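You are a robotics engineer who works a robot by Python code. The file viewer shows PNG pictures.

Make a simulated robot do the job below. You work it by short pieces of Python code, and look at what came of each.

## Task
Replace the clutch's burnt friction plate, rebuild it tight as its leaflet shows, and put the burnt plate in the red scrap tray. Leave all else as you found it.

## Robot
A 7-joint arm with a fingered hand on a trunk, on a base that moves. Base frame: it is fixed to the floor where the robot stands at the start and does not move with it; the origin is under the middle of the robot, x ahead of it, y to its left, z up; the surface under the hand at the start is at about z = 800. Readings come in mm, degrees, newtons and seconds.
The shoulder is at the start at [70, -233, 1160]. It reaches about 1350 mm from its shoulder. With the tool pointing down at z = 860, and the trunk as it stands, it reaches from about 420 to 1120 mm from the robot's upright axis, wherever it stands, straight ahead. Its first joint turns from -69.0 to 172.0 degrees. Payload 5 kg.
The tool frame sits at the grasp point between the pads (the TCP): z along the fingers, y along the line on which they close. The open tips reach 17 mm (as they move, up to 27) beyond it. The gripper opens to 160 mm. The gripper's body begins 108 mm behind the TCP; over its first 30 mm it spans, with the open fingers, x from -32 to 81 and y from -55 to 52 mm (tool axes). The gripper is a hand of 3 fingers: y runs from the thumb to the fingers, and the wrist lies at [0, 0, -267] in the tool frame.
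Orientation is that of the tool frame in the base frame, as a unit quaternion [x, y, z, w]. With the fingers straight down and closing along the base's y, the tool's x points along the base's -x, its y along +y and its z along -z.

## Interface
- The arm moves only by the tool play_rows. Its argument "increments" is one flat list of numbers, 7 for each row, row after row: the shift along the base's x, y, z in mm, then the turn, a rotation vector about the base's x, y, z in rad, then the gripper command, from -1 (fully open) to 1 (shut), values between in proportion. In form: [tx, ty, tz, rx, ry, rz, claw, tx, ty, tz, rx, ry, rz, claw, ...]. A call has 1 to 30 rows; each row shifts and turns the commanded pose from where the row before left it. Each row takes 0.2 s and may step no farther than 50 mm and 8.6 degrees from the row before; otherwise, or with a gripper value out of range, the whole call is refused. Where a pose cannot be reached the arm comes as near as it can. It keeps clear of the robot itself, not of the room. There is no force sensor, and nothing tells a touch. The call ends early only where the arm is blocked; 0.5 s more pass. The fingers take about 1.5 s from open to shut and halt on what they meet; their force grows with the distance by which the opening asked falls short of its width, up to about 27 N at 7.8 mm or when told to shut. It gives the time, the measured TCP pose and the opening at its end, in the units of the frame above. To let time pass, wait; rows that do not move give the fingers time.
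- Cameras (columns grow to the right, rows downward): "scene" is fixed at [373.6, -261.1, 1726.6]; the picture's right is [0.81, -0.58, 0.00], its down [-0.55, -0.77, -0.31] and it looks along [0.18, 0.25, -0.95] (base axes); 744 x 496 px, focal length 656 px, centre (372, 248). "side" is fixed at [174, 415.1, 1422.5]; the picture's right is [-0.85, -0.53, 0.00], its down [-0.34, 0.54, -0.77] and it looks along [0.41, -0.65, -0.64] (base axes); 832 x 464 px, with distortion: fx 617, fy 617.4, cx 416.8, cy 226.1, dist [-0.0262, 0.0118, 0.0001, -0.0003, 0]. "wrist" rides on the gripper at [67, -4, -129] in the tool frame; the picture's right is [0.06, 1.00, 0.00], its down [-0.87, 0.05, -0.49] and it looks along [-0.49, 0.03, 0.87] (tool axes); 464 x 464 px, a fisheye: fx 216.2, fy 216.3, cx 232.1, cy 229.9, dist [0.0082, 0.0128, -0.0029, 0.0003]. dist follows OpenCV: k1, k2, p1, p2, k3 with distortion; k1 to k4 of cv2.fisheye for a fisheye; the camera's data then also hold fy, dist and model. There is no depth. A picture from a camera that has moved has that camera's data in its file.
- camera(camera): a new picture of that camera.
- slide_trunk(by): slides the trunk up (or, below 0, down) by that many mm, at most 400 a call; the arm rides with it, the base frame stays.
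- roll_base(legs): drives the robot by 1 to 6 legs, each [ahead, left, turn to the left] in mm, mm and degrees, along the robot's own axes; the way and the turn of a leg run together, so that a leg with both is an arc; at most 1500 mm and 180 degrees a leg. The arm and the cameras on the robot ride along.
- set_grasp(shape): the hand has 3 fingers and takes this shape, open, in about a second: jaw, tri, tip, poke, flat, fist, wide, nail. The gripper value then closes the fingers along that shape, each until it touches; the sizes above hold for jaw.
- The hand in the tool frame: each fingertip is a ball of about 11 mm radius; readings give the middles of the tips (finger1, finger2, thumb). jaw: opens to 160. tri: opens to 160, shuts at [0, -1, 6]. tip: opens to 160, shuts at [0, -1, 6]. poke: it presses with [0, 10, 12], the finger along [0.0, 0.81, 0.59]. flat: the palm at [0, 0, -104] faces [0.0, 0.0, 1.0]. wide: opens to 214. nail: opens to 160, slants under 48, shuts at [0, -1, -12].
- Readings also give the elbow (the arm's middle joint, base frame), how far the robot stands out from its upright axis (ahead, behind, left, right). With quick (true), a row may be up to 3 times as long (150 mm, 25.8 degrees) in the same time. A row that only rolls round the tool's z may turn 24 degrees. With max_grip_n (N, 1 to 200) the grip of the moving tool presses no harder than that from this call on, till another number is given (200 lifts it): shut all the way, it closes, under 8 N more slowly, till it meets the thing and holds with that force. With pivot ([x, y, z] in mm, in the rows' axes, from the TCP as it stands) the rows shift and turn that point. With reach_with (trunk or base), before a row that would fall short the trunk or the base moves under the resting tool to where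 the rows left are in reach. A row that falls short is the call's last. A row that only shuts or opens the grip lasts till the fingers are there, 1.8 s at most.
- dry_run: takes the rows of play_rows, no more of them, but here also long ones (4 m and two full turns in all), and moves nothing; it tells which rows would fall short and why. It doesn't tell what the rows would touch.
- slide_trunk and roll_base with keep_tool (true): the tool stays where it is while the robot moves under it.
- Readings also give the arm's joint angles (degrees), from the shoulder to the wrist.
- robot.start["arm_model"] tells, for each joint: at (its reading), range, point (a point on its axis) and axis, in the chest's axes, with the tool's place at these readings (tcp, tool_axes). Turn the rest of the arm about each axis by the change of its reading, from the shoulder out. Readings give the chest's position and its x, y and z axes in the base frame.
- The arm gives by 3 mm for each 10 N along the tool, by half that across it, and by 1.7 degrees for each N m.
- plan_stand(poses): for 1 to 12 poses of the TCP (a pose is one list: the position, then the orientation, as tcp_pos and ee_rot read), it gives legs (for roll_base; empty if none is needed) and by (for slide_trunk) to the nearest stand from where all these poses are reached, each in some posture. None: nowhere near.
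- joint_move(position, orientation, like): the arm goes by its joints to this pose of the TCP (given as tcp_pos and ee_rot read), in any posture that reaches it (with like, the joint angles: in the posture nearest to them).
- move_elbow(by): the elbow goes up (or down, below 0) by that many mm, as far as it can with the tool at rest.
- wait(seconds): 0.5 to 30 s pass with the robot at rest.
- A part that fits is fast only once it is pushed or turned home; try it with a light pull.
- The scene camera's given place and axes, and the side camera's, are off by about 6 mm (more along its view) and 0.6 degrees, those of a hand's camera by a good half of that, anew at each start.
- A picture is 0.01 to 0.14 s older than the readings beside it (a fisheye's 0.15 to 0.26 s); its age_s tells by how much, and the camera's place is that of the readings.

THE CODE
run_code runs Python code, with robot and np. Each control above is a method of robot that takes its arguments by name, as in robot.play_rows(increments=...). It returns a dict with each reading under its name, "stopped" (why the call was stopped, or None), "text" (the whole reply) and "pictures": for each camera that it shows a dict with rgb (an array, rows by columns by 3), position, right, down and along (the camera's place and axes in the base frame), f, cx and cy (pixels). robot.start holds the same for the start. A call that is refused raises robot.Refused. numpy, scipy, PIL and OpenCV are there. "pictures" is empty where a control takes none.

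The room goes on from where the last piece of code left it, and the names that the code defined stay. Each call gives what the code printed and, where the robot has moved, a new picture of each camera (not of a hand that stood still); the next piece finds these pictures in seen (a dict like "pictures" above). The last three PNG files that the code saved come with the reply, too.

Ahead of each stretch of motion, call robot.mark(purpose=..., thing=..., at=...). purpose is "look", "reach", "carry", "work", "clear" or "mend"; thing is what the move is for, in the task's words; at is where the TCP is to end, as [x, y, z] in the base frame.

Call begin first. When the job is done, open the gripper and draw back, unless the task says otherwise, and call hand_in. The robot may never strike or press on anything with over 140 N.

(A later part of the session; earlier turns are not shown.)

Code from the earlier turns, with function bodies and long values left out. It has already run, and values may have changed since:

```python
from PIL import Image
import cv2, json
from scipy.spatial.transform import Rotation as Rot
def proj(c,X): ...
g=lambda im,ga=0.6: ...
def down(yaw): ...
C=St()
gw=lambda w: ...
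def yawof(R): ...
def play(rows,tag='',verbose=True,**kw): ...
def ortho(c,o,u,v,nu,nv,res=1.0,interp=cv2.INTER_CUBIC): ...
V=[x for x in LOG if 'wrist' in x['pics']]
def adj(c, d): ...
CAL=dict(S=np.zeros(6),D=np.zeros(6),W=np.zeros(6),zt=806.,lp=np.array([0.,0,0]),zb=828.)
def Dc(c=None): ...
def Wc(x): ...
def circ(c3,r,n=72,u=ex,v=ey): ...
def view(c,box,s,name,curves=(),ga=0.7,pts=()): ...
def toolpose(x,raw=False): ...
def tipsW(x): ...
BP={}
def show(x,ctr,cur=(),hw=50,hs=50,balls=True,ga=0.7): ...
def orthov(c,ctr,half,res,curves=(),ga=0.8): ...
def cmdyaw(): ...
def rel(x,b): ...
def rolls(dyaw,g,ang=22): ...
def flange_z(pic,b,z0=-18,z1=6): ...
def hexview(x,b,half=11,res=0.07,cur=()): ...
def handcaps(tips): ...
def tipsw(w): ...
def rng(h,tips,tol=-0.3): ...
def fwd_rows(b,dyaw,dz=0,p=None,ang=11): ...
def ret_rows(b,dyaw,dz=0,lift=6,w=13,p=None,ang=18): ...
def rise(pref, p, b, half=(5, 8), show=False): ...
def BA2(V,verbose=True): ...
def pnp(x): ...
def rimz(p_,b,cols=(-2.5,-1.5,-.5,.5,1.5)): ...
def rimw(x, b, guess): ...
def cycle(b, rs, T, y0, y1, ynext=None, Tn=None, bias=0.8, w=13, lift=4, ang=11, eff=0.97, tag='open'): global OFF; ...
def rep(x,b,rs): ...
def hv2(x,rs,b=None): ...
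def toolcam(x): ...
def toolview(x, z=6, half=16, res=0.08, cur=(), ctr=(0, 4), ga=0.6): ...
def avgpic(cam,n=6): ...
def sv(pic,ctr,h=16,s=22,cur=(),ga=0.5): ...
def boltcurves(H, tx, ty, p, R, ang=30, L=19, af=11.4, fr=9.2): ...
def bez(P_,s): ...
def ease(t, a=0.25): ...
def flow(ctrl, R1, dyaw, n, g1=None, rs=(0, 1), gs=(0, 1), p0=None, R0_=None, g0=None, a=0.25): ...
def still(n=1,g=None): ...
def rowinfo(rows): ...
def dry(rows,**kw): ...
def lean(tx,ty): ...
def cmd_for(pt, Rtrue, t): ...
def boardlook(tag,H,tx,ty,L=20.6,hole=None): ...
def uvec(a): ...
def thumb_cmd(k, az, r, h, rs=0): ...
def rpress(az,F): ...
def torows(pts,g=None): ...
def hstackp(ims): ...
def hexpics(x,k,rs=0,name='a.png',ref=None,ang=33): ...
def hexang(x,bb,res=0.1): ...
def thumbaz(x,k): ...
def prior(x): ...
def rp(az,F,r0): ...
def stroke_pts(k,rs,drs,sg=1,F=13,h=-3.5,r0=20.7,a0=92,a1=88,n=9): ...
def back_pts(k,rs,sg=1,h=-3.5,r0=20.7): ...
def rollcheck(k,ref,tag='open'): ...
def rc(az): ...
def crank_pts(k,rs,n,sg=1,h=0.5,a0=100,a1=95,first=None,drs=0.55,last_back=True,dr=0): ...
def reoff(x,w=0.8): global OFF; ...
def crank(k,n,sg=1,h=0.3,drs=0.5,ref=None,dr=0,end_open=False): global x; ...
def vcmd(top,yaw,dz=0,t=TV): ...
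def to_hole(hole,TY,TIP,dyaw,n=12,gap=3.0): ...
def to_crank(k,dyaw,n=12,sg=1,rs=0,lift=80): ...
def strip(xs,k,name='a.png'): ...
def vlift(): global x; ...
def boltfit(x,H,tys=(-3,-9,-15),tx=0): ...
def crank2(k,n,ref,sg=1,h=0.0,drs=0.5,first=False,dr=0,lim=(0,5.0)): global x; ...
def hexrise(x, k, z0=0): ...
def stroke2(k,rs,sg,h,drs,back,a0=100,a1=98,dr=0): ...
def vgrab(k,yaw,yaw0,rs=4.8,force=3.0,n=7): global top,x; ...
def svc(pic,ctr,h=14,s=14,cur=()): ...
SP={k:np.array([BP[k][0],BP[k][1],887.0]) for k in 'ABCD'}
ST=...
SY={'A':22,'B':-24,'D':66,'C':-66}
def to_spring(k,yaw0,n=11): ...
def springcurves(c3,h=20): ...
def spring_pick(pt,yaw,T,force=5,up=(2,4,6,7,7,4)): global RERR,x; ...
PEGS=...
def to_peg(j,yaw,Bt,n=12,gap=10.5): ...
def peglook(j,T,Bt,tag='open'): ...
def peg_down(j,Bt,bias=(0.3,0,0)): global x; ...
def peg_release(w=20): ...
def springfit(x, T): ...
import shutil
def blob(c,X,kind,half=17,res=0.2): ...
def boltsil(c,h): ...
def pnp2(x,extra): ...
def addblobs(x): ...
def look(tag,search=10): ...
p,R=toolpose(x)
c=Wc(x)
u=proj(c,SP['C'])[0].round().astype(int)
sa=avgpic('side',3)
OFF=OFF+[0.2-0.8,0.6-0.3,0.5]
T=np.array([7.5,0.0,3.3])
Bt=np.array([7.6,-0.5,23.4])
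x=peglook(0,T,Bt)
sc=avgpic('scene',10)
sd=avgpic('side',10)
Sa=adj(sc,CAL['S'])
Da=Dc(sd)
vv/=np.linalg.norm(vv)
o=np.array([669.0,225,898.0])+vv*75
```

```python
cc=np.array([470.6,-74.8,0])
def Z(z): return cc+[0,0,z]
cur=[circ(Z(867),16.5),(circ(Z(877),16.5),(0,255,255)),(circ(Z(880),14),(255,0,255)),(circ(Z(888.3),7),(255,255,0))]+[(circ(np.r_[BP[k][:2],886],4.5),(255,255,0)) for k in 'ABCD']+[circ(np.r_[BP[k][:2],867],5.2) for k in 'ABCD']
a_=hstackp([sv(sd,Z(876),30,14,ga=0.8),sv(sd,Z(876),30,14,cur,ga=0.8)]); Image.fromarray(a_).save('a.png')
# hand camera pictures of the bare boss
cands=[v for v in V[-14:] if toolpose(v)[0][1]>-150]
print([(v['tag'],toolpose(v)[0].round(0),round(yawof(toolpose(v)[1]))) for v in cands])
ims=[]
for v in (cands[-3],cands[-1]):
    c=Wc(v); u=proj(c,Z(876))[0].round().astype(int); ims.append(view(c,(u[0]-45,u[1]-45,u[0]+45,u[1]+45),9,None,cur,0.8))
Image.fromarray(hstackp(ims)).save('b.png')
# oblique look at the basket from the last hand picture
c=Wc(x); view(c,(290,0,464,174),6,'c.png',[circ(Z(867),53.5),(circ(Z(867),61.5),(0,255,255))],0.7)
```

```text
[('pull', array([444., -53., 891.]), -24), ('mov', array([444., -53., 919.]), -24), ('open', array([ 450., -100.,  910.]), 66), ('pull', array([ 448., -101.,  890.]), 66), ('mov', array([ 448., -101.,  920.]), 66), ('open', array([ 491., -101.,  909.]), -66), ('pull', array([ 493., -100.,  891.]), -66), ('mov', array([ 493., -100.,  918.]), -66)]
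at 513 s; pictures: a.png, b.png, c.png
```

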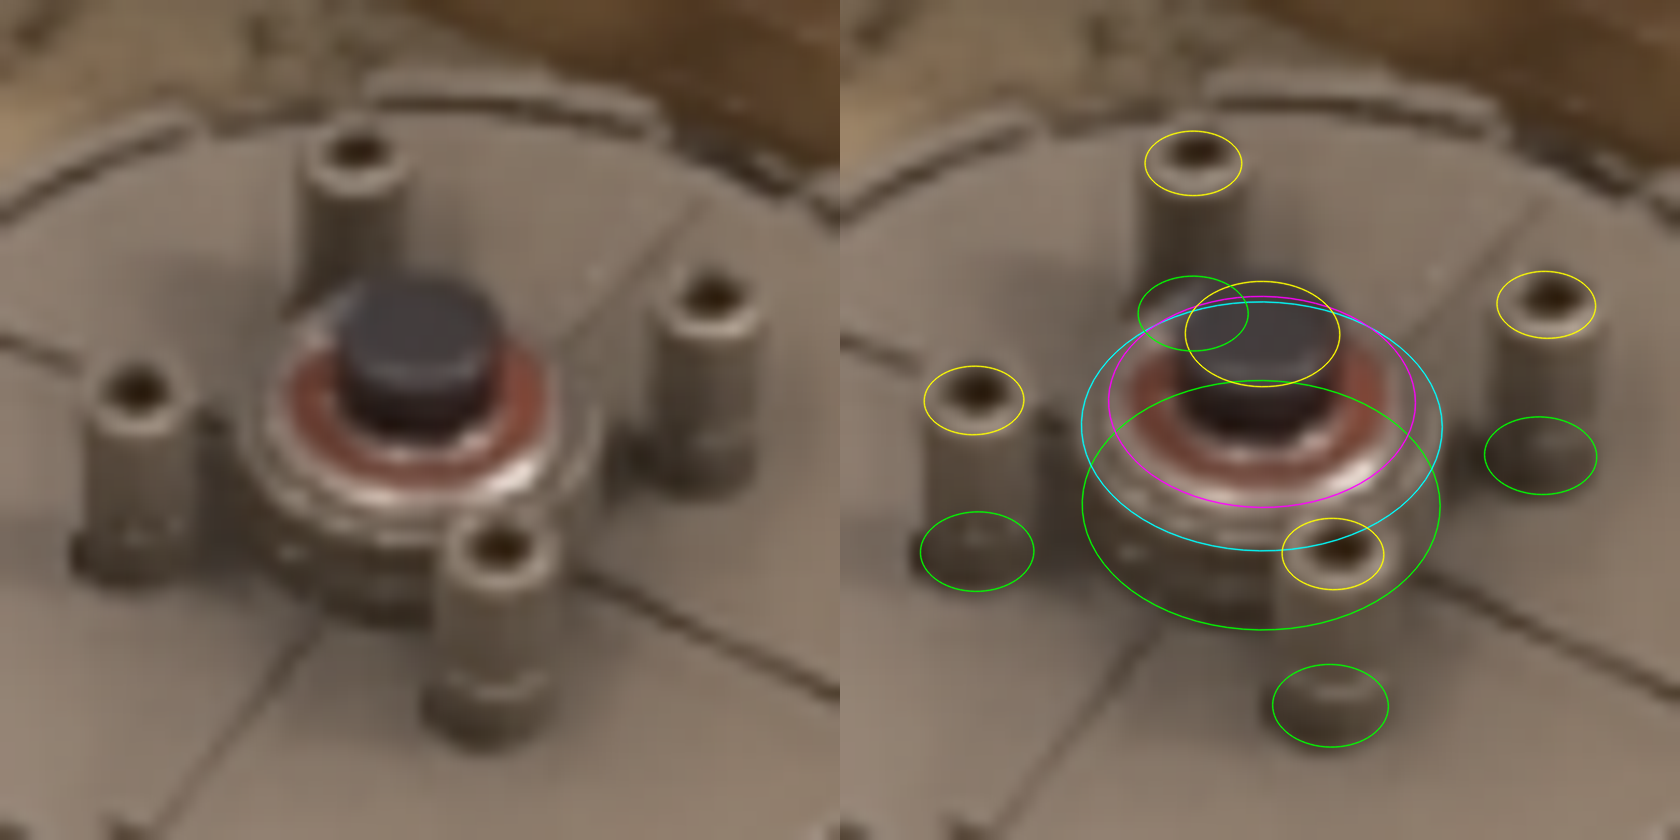

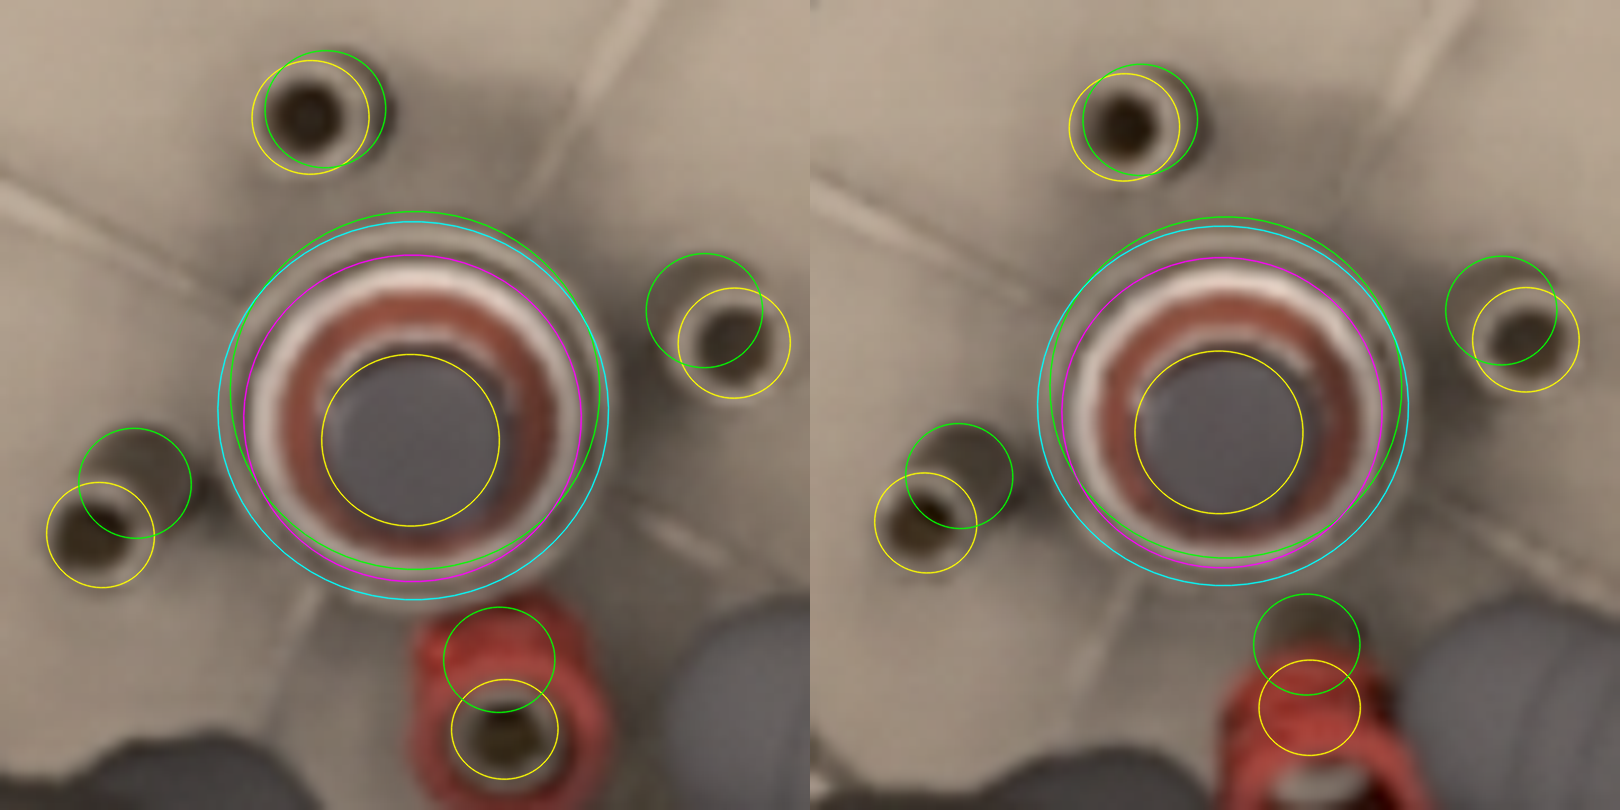

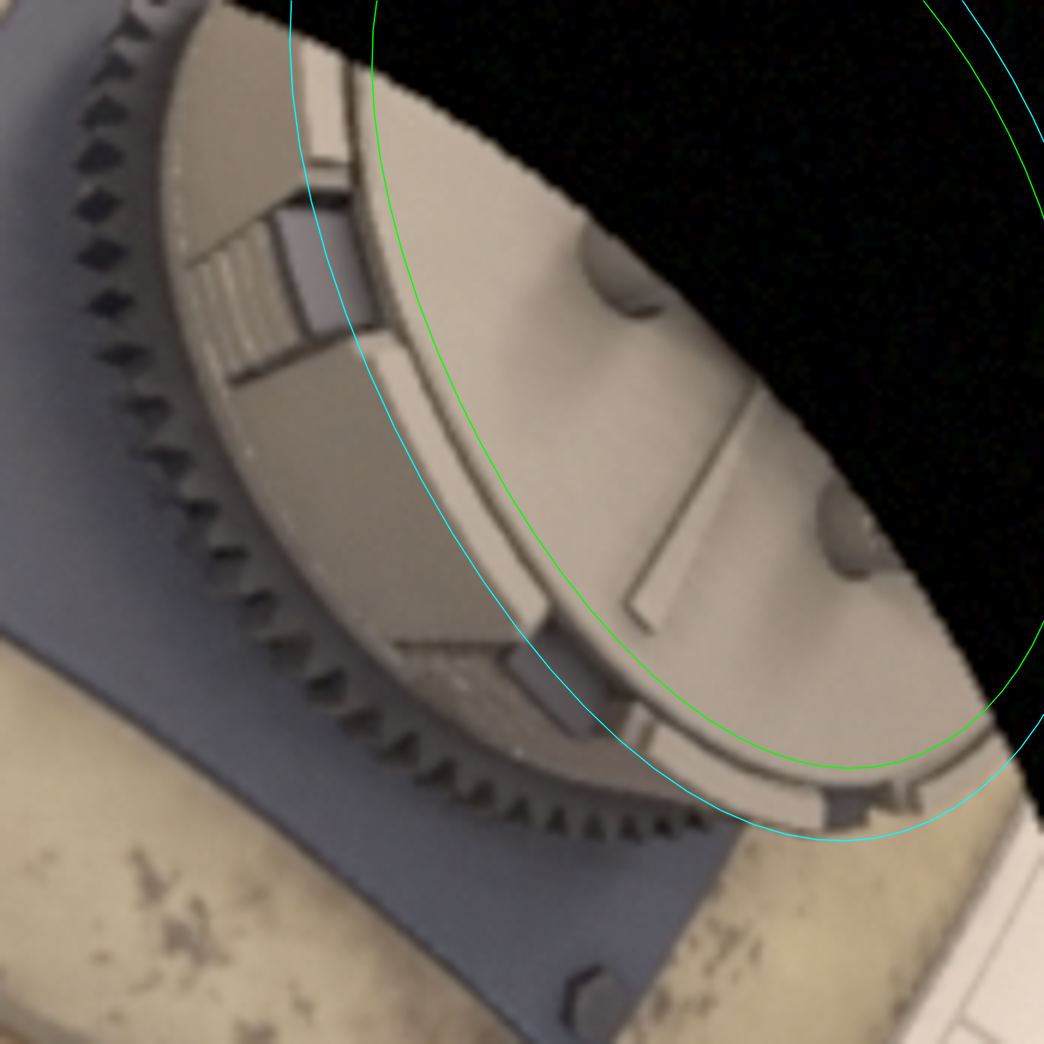

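```python
peg_release(); OFF=OFF+[0.8,0.3,0]
cc=np.array([470.6,-74.7,0]); POST={k:np.r_[BP[k][:2],886.5] for k in 'ABCD'}
print({k:(np.degrees(np.arctan2(*(POST[k]-cc)[1::-1])).round(1),np.hypot(*(POST[k]-cc)[:2]).round(1)) for k in 'ABCD'},np.mean([POST[k] for k in 'ABCD'],0))
TB=np.array([-9.3,-0.9,6.2])   # boss axis at the fingertips' height, in the tool frame
yawB=np.degrees(np.arctan2(*(POST['A']-cc)[1::-1]))-90-np.degrees(np.arcsin(9.3/26.8)); print(yawB)
p1,R1=cmd_for(Z(881.2+21),down(yawB),TB)
rows=flow([C.p+[0,0,75],(p1*0.75+C.p*0.25)*[1,1,0]+[0,0,p1[2]+45],p1],R1,yawB+66,10,g1=gw(41),gs=(0.1,0.8))+still(2,gw(41))
robot.mark(purpose='reach',thing='pressure plate',at=list(map(float,p1+OFF-[0,0,21]))); rowinfo(rows)
e=play(rows,'over boss')
x=look('open'); p,R=toolpose(x); print('off',p-C.p-OFF,len(x['obs']),yawof(R),rel(x,Z(881.2)),rel(x,POST['A']))
cur=[(circ(Z(877.7),16.8),(0,255,255))]+[(circ(POST[k],5.1),(255,255,0)) for k in 'ABCD']
show(x,Z(880),cur,hw=65,hs=45)
```

```text
{'A': (np.float64(44.6), np.float64(26.8)), 'B': (np.float64(134.3), np.float64(26.7)), 'C': (np.float64(-45.5), np.float64(26.6)), 'D': (np.float64(-135.0), np.float64(26.8))} [470.62 -74.7  886.5 ]
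-65.66332634410338
12 rows, max step 29.5 mm, 0.0 deg
over boss t 516.7 pos [469.9 -65.9 906.5] err [ 3.13  0.23 -5.74] rerr [-0.25 -0.02  0.86] yaw -65.6 w 41.8 
   tips [[15.0, 31.3, 6.4], [-14.9, 31.1, 5.6], [0.4, -31.6, 5.4]] q [ 118.5   26.1 -114.6  112.6  -70.1   19.   150.3]
off [ 2.76 -1.07 -0.52] 37 -65.78013472221193 [-7.14 -2.85 26.71] [ 2.19 22.21 21.29]
at 517 s; pictures: scene, wrist, side, a.png, b.png
```

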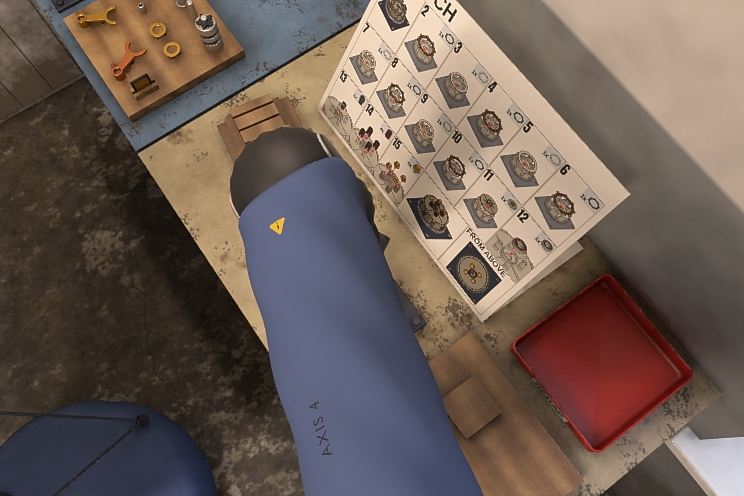

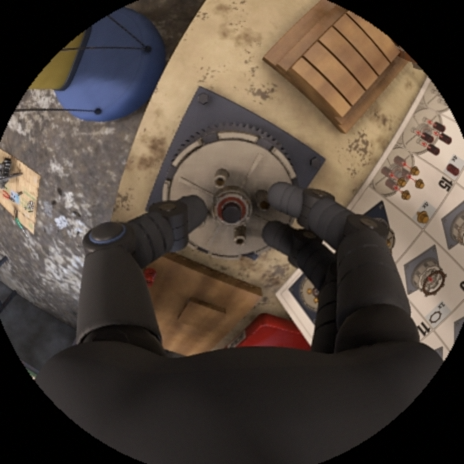

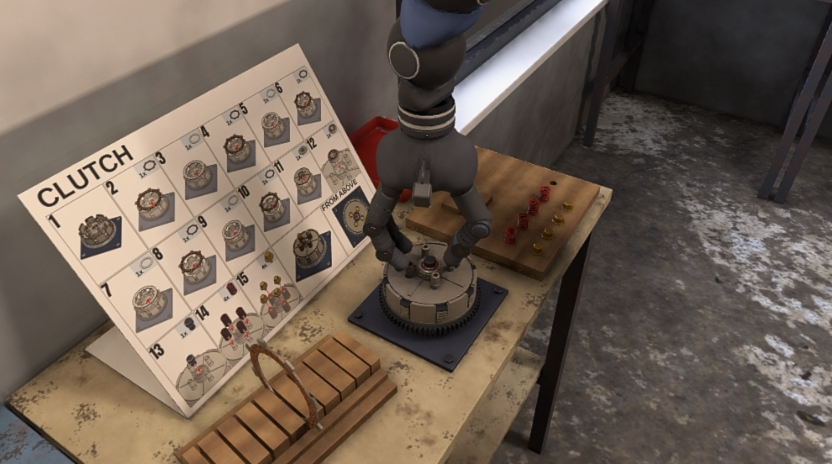

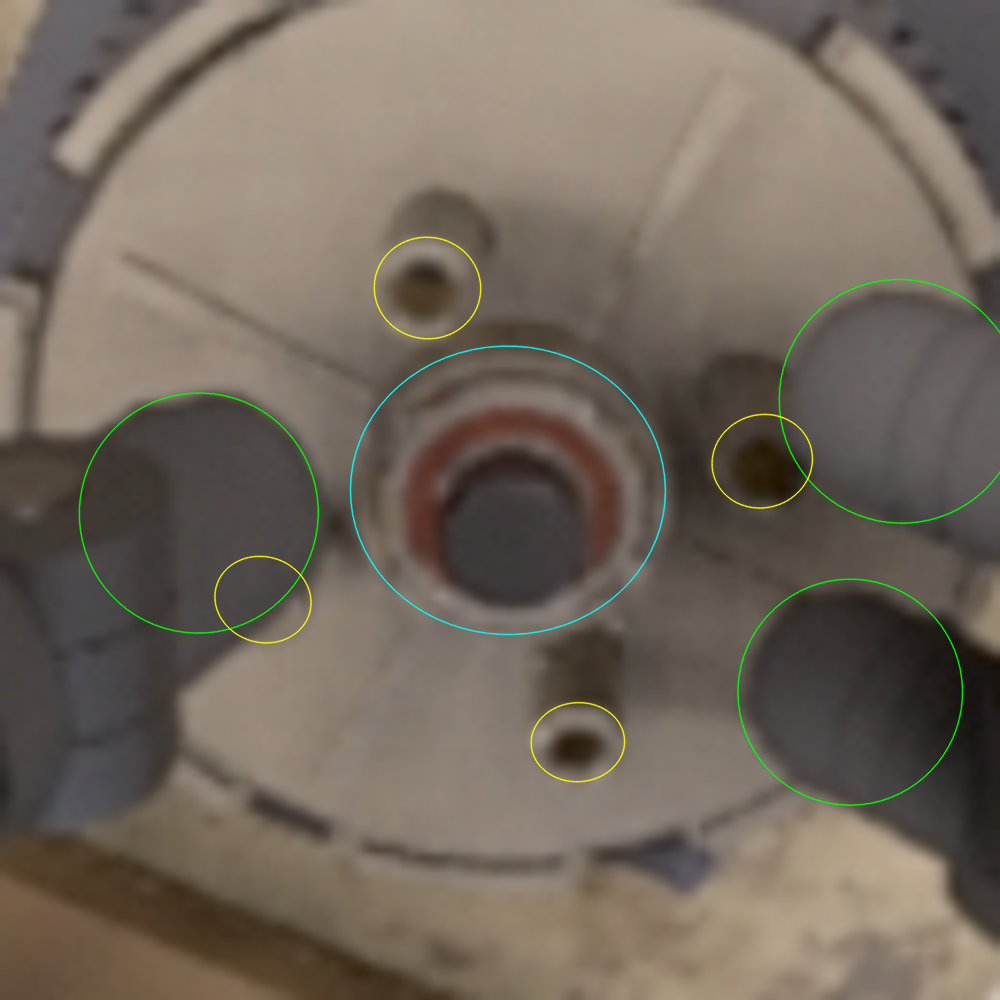

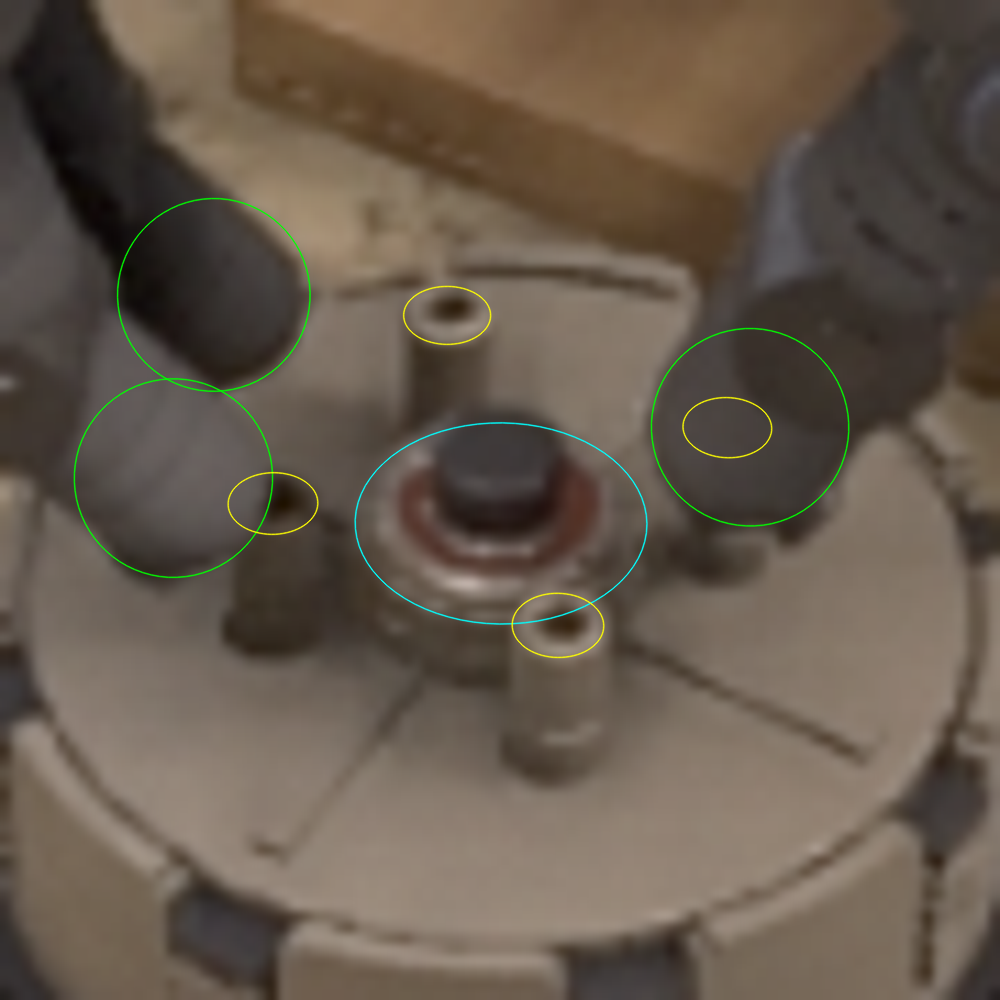

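```python
reoff(x,1.0); RERR=R@C.R.T
p1,R1=cmd_for(Z(880.6),down(yawB),TB)
e=play(flow([p1*[1,1,0]+[0,0,C.p[2]-1],p1*[1,1,0]+[0,0,C.p[2]-4],p1],R1,0,5,a=0.3)+still(2),'down')
x=look('pull'); p,R=toolpose(x); print('off',p-C.p-OFF,len(x['obs']),yawof(R),rel(x,Z(880.6)),rel(x,POST['A']),rel(x,POST['D']))
show(x,Z(880),cur,hw=55,hs=40)
```

```text
down t 518.2 pos [466.3 -64.3 886.5] err [ 2.29  0.76 -4.66] rerr [0.22 0.11 0.43] yaw -65.9 w 42.1 
   tips [[15.0, 31.3, 6.4], [-14.9, 31.1, 5.6], [0.4, -31.6, 5.4]] q [ 116.8   26.3 -114.7  113.5  -69.2   16.7  151.1]
off [-1.07  1.23  0.34] 34 -65.8369285165419 [-10.89  -0.43   6.48] [-1.5  24.67  0.75] [-20.42 -25.47   0.41]
at 518 s; pictures: scene, wrist, side, a.png, b.png
```

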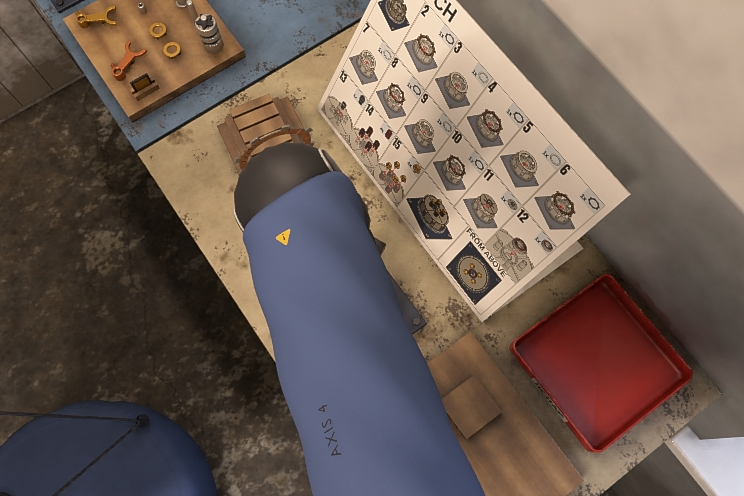

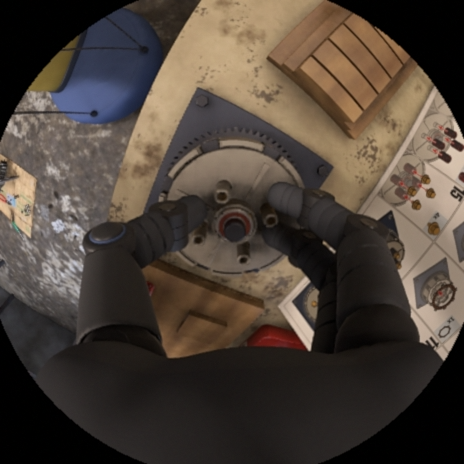

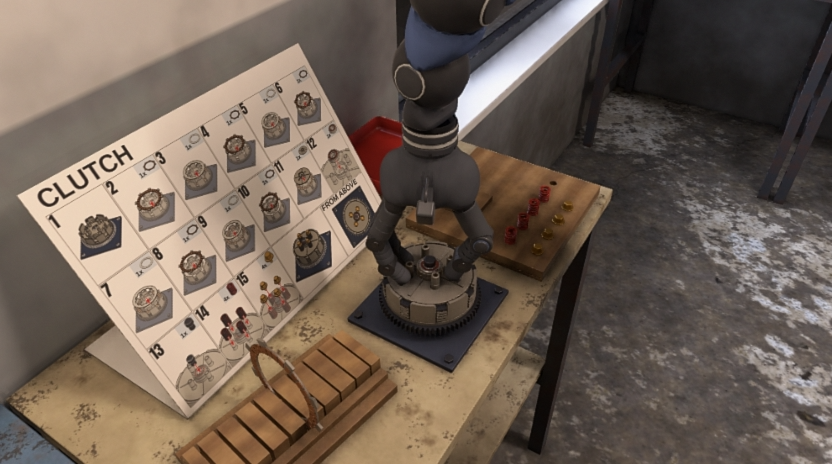

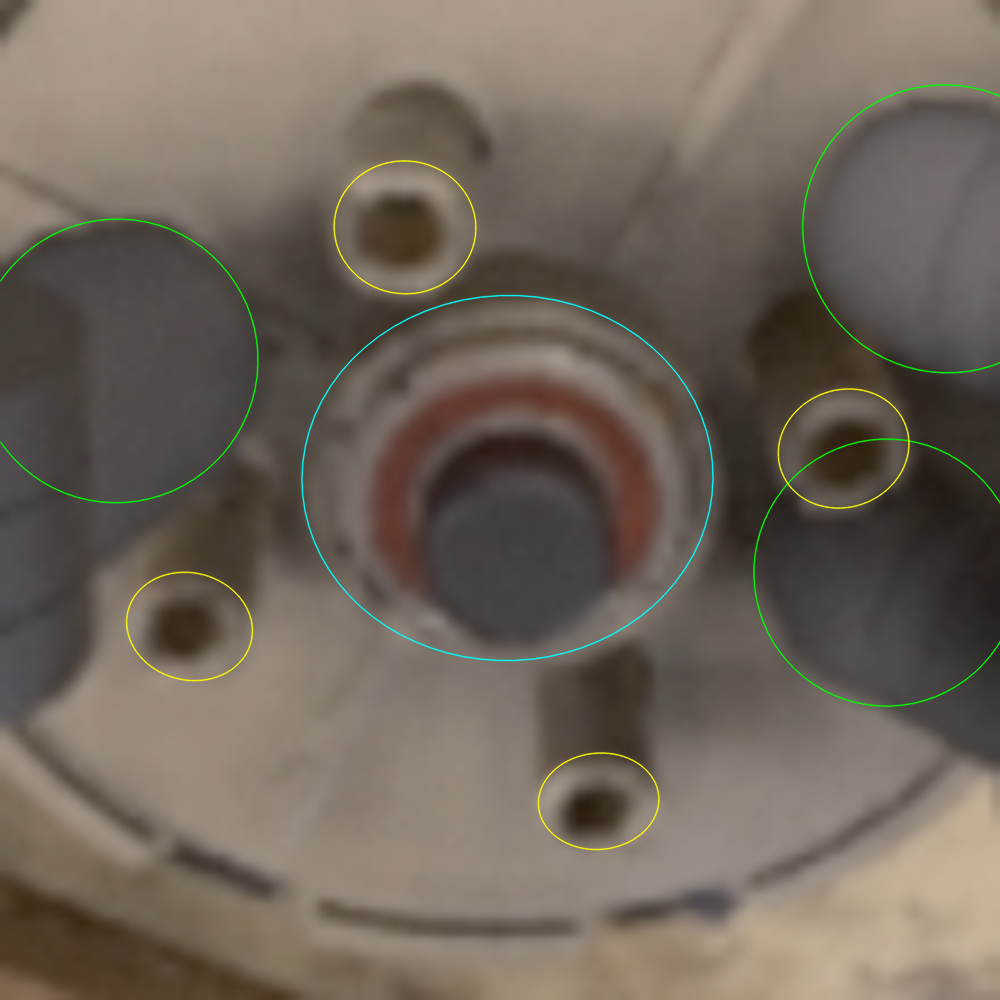

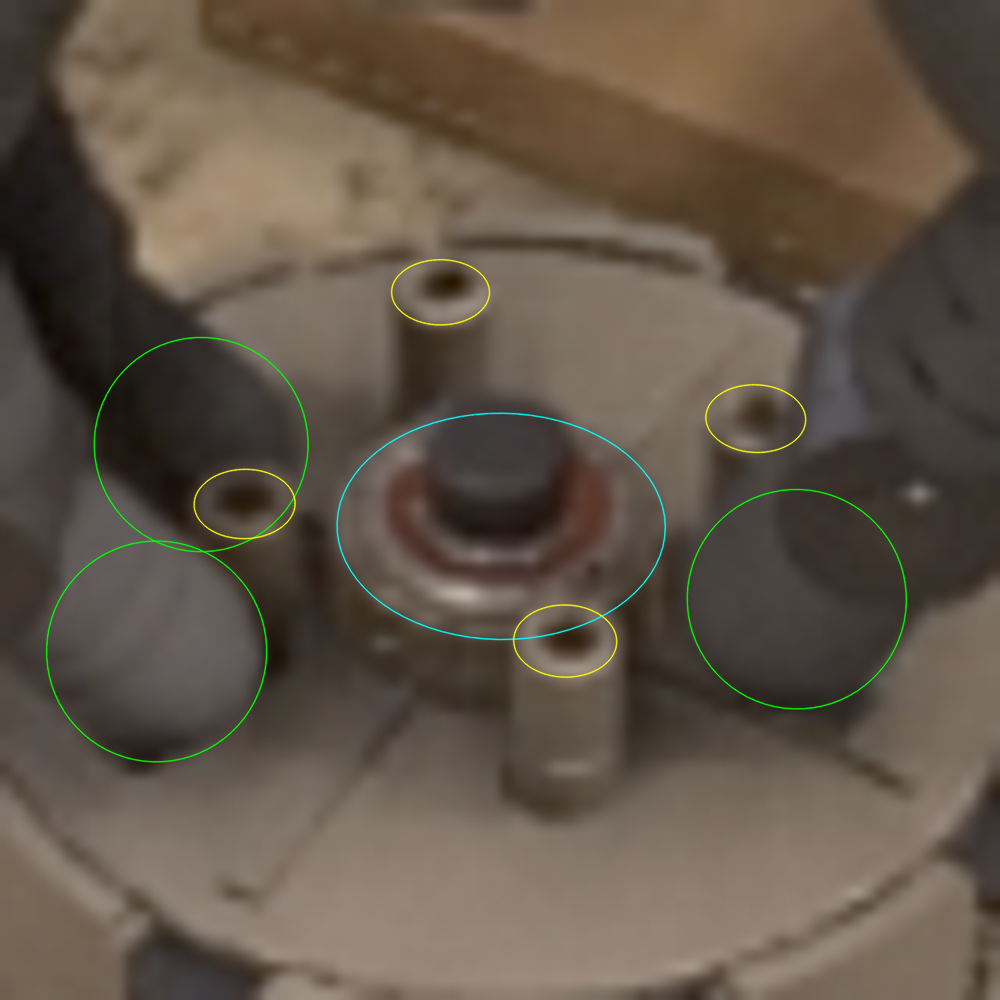

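```python
d=R@np.array([-1.7,0.3,0]); d[2]=-1.0
e=play([list(d)+[0,0,0,C.g]]+still(1),'adj',verbose=False)
e=play(still(6,1),'shut',max_grip_n=12)
x=look('pull'); p,R=toolpose(x); print('off',p-C.p-OFF,len(x['obs']),yawof(R),rel(x,Z(880.6)),rel(x,POST['A']),rel(x,POST['D']),tipsW(x)[:,2])
show(x,Z(880),cur,hw=55,hs=40)
```

```text
shut t 521.2 pos [467.5 -65.6 886.3] err [ 2.52  0.89 -3.86] rerr [0.22 0.11 0.43] yaw -65.9 w 21.8 
   tips [[14.6, 4.9, 3.8], [-15.4, 24.4, 5.3], [-0.2, -24.3, 3.5]] q [ 116.7   26.5 -114.7  113.4  -69.2   16.7  150.9]
off [-1.21  1.02  0.3 ] 36 -65.81664907927922 [-9.05 -0.52  5.45] [ 0.33 24.59 -0.29] [-18.57 -25.56  -0.6 ] [882.39 880.83 882.49]
at 521 s; pictures: scene, wrist, side, a.png, b.png
```

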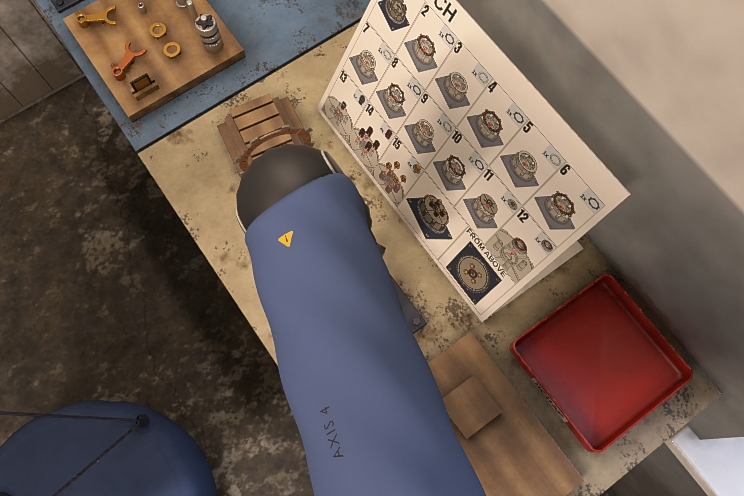

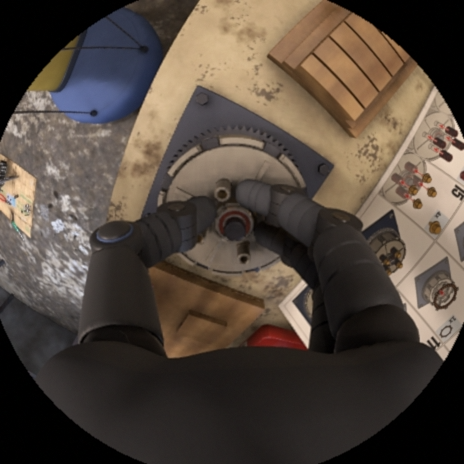

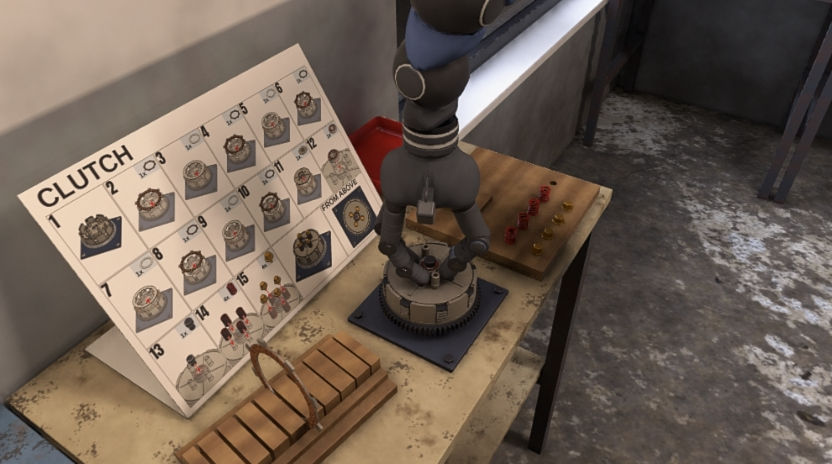

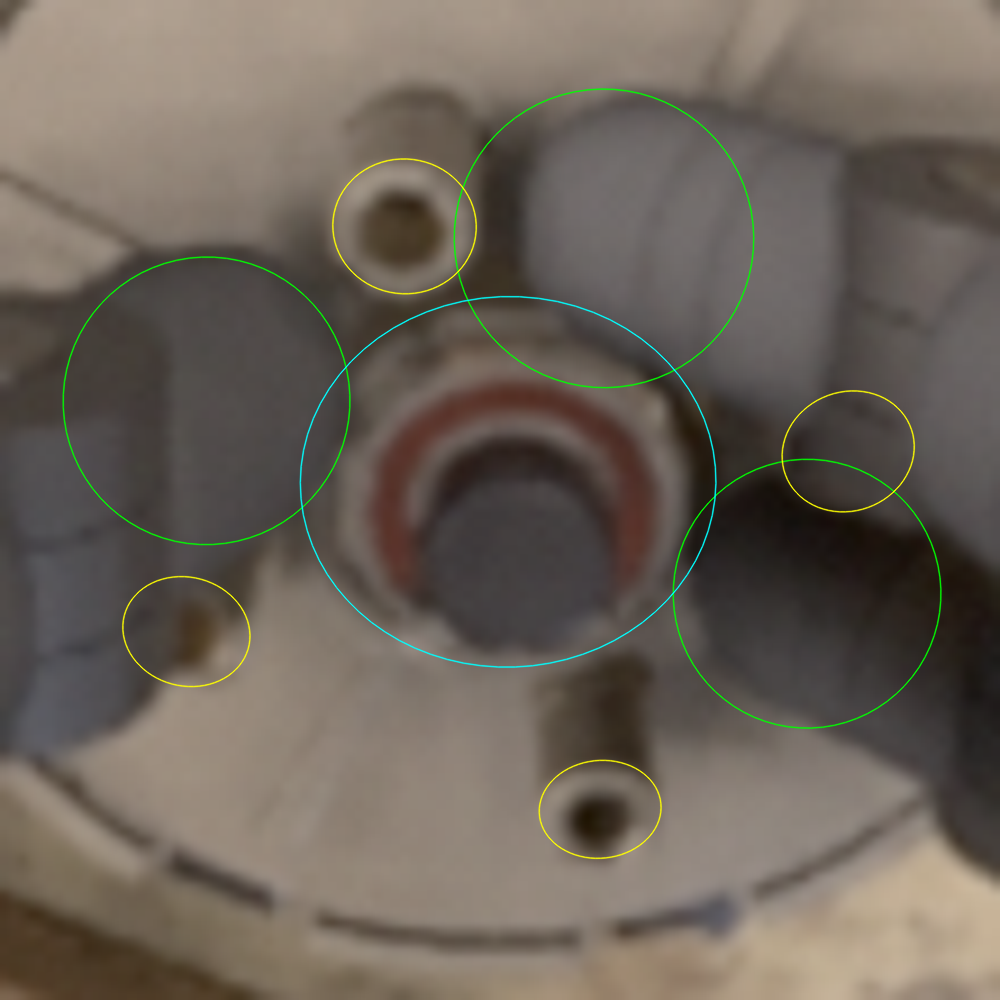

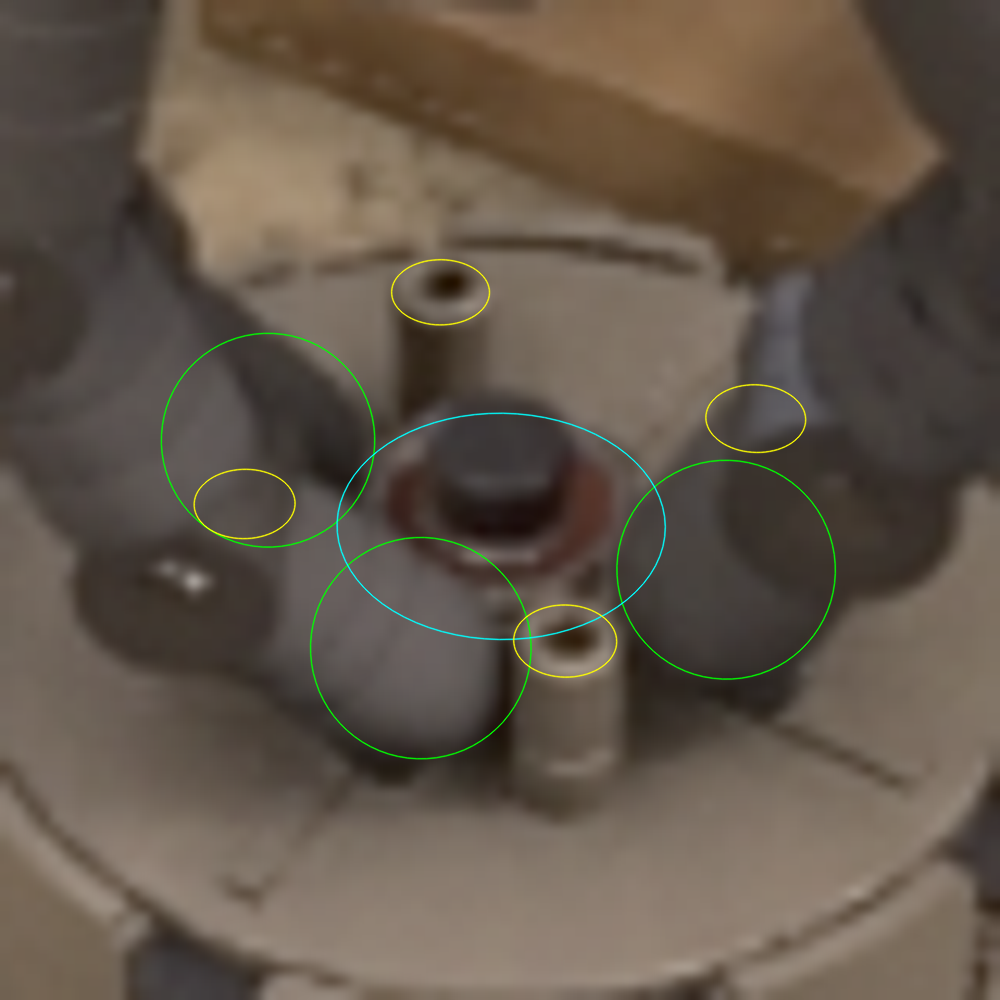

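```python
xg=x
robot.mark(purpose='carry',thing='pressure plate',at=list(map(float,C.p+OFF+[0,0,32])))
e=play([[0,0,dz,0,0,0,1] for dz in (1.5,2,2.5,2)]+still(2),'up')
x=look('pull'); p,R=toolpose(x); print('off',p-C.p-OFF,tipsW(x)[:,2],'rose',p[2]-toolpose(xg)[0][2])
dz=p[2]-toolpose(xg)[0][2]
cur2=[(circ(Z(877.7+dz),16.8),(0,255,255)),circ(Z(867+dz),55)]+[(circ(POST[k],5.1),(255,255,0)) for k in 'ABCD']
show(x,Z(875),cur2,hw=80,hs=60,balls=False)
```

```text
up t 522.9 pos [466.3 -67.  894.6] err [ 1.32 -0.51 -3.56] rerr [ 0.1  -0.08  0.43] yaw -65.9 w 12.0 
   tips [[13.8, 3.7, 5.0], [-14.8, 17.6, 5.4], [0.1, -17.2, 3.3]] q [ 117.2   26.6 -114.3  113.5  -69.7   17.2  150.9]
off [-1.31  0.53  0.93] [889.82 889.34 891.33] rose 8.626642145890514
at 523 s; pictures: scene, wrist, side, a.png, b.png
```

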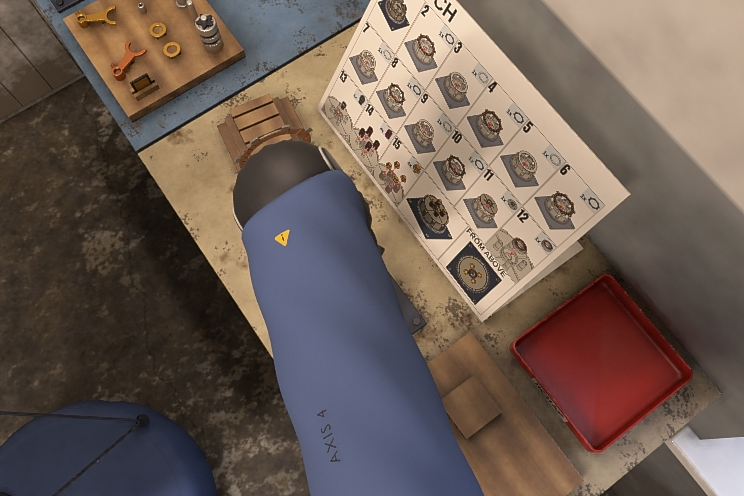

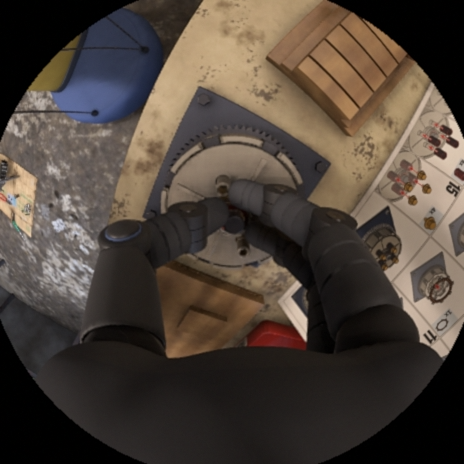

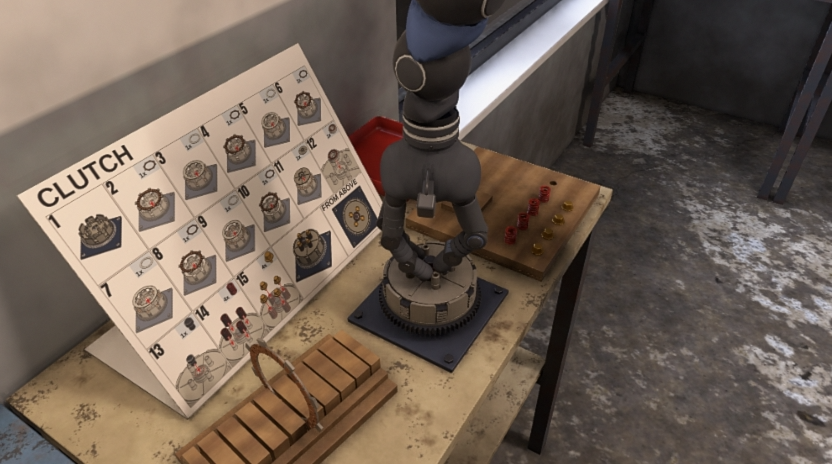

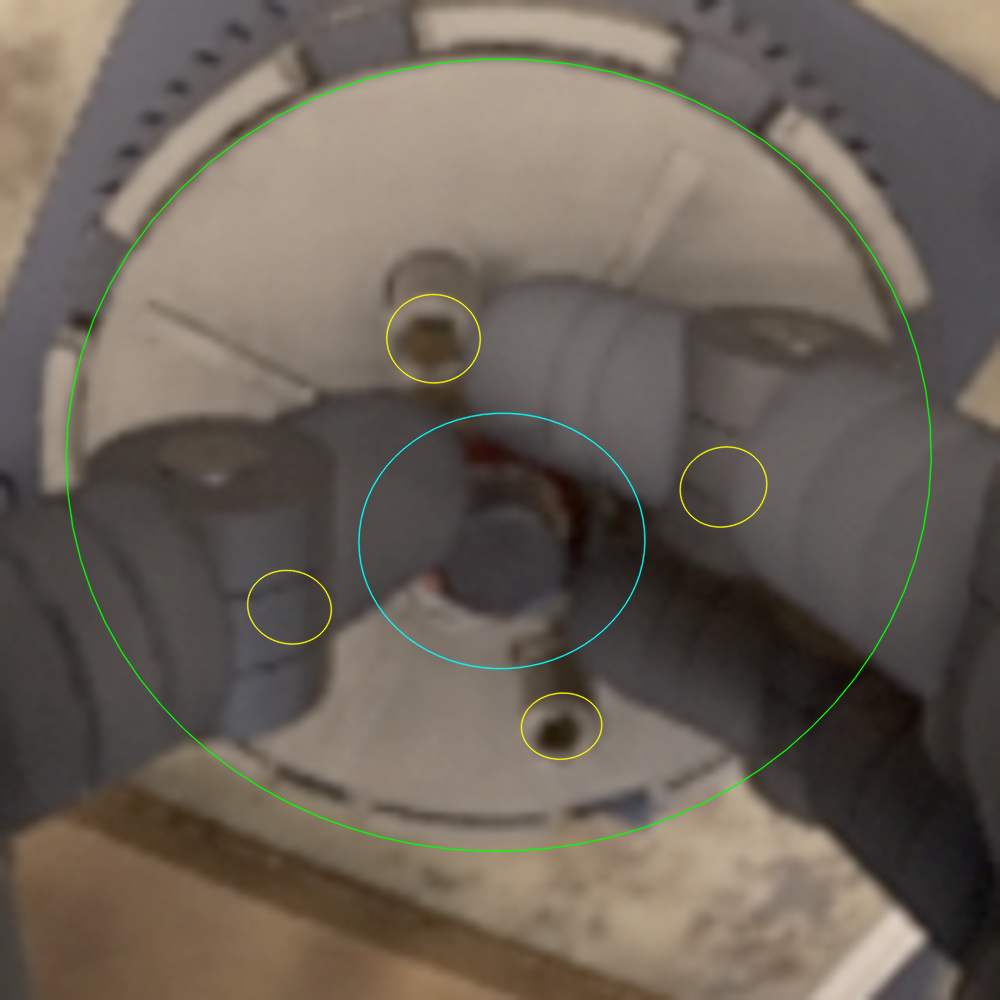

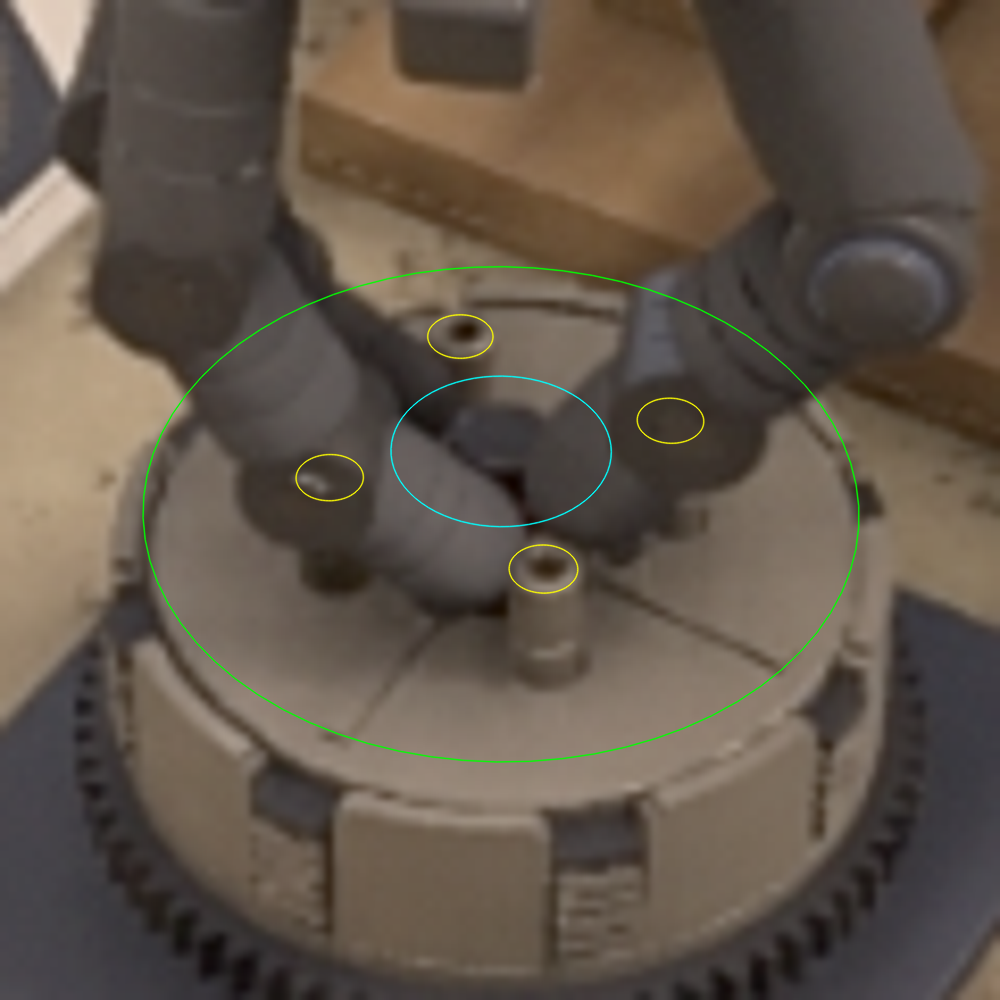

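```python
def polar(c,z,r0=48,r1=70,res=0.1,a0=-22.5,a1=337.5,n=1700,ctr=cc):
    a,r_=np.meshgrid(np.radians(np.linspace(a0,a1,n)),np.arange(r1,r0,-res))
    X=np.c_[ctr[0]+(r_*np.cos(a)).ravel(),ctr[1]+(r_*np.sin(a)).ravel(),np.full(a.size,z)]
    uv=proj(c,X).astype(np.float32); im=g(cv2.remap(c['rgb'],uv[:,0].reshape(a.shape),uv[:,1].reshape(a.shape),cv2.INTER_CUBIC),0.7).copy()
    for rr in (55,60,62): cv2.line(im,(0,int((r1-rr)/res)),(n,int((r1-rr)/res)),(0,255,0) if rr!=60 else (0,255,255),1)
    for k in range(8): u=int((45*k-a0)/(a1-a0)*n); cv2.line(im,(u,0),(u,25),(255,0,255),1)
    return im
vs=[v for v in V if v['tag']=='open' and v['pos'][1]>-150 and v['pos'][2]>900][-6:]
print([(toolpose(v)[0].round(0),Wc(v)['position'].round(0)) for v in vs])
for z,nm in ((861.5,'a.png'),(867,'b.png')):
    Image.fromarray(np.vstack([polar(Wc(v),z) for v in (vs[1],vs[4],vs[3])]+[polar(Sa,z),polar(Da,z)])).save(nm)
```

```text
[(array([488., -62., 918.]), array([ 428.,  -41., 1051.])), (array([498., -53., 911.]), array([ 442.,  -83., 1043.])), (array([447., -49., 909.]), array([ 386.,  -29., 1041.])), (array([ 450., -100.,  910.]), array([ 430., -161., 1042.])), (array([ 491., -101.,  909.]), array([ 459.,  -46., 1041.])), (array([470., -67., 908.]), array([ 439.,  -11., 1040.]))]
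at 523 s; pictures: a.png, b.png
```

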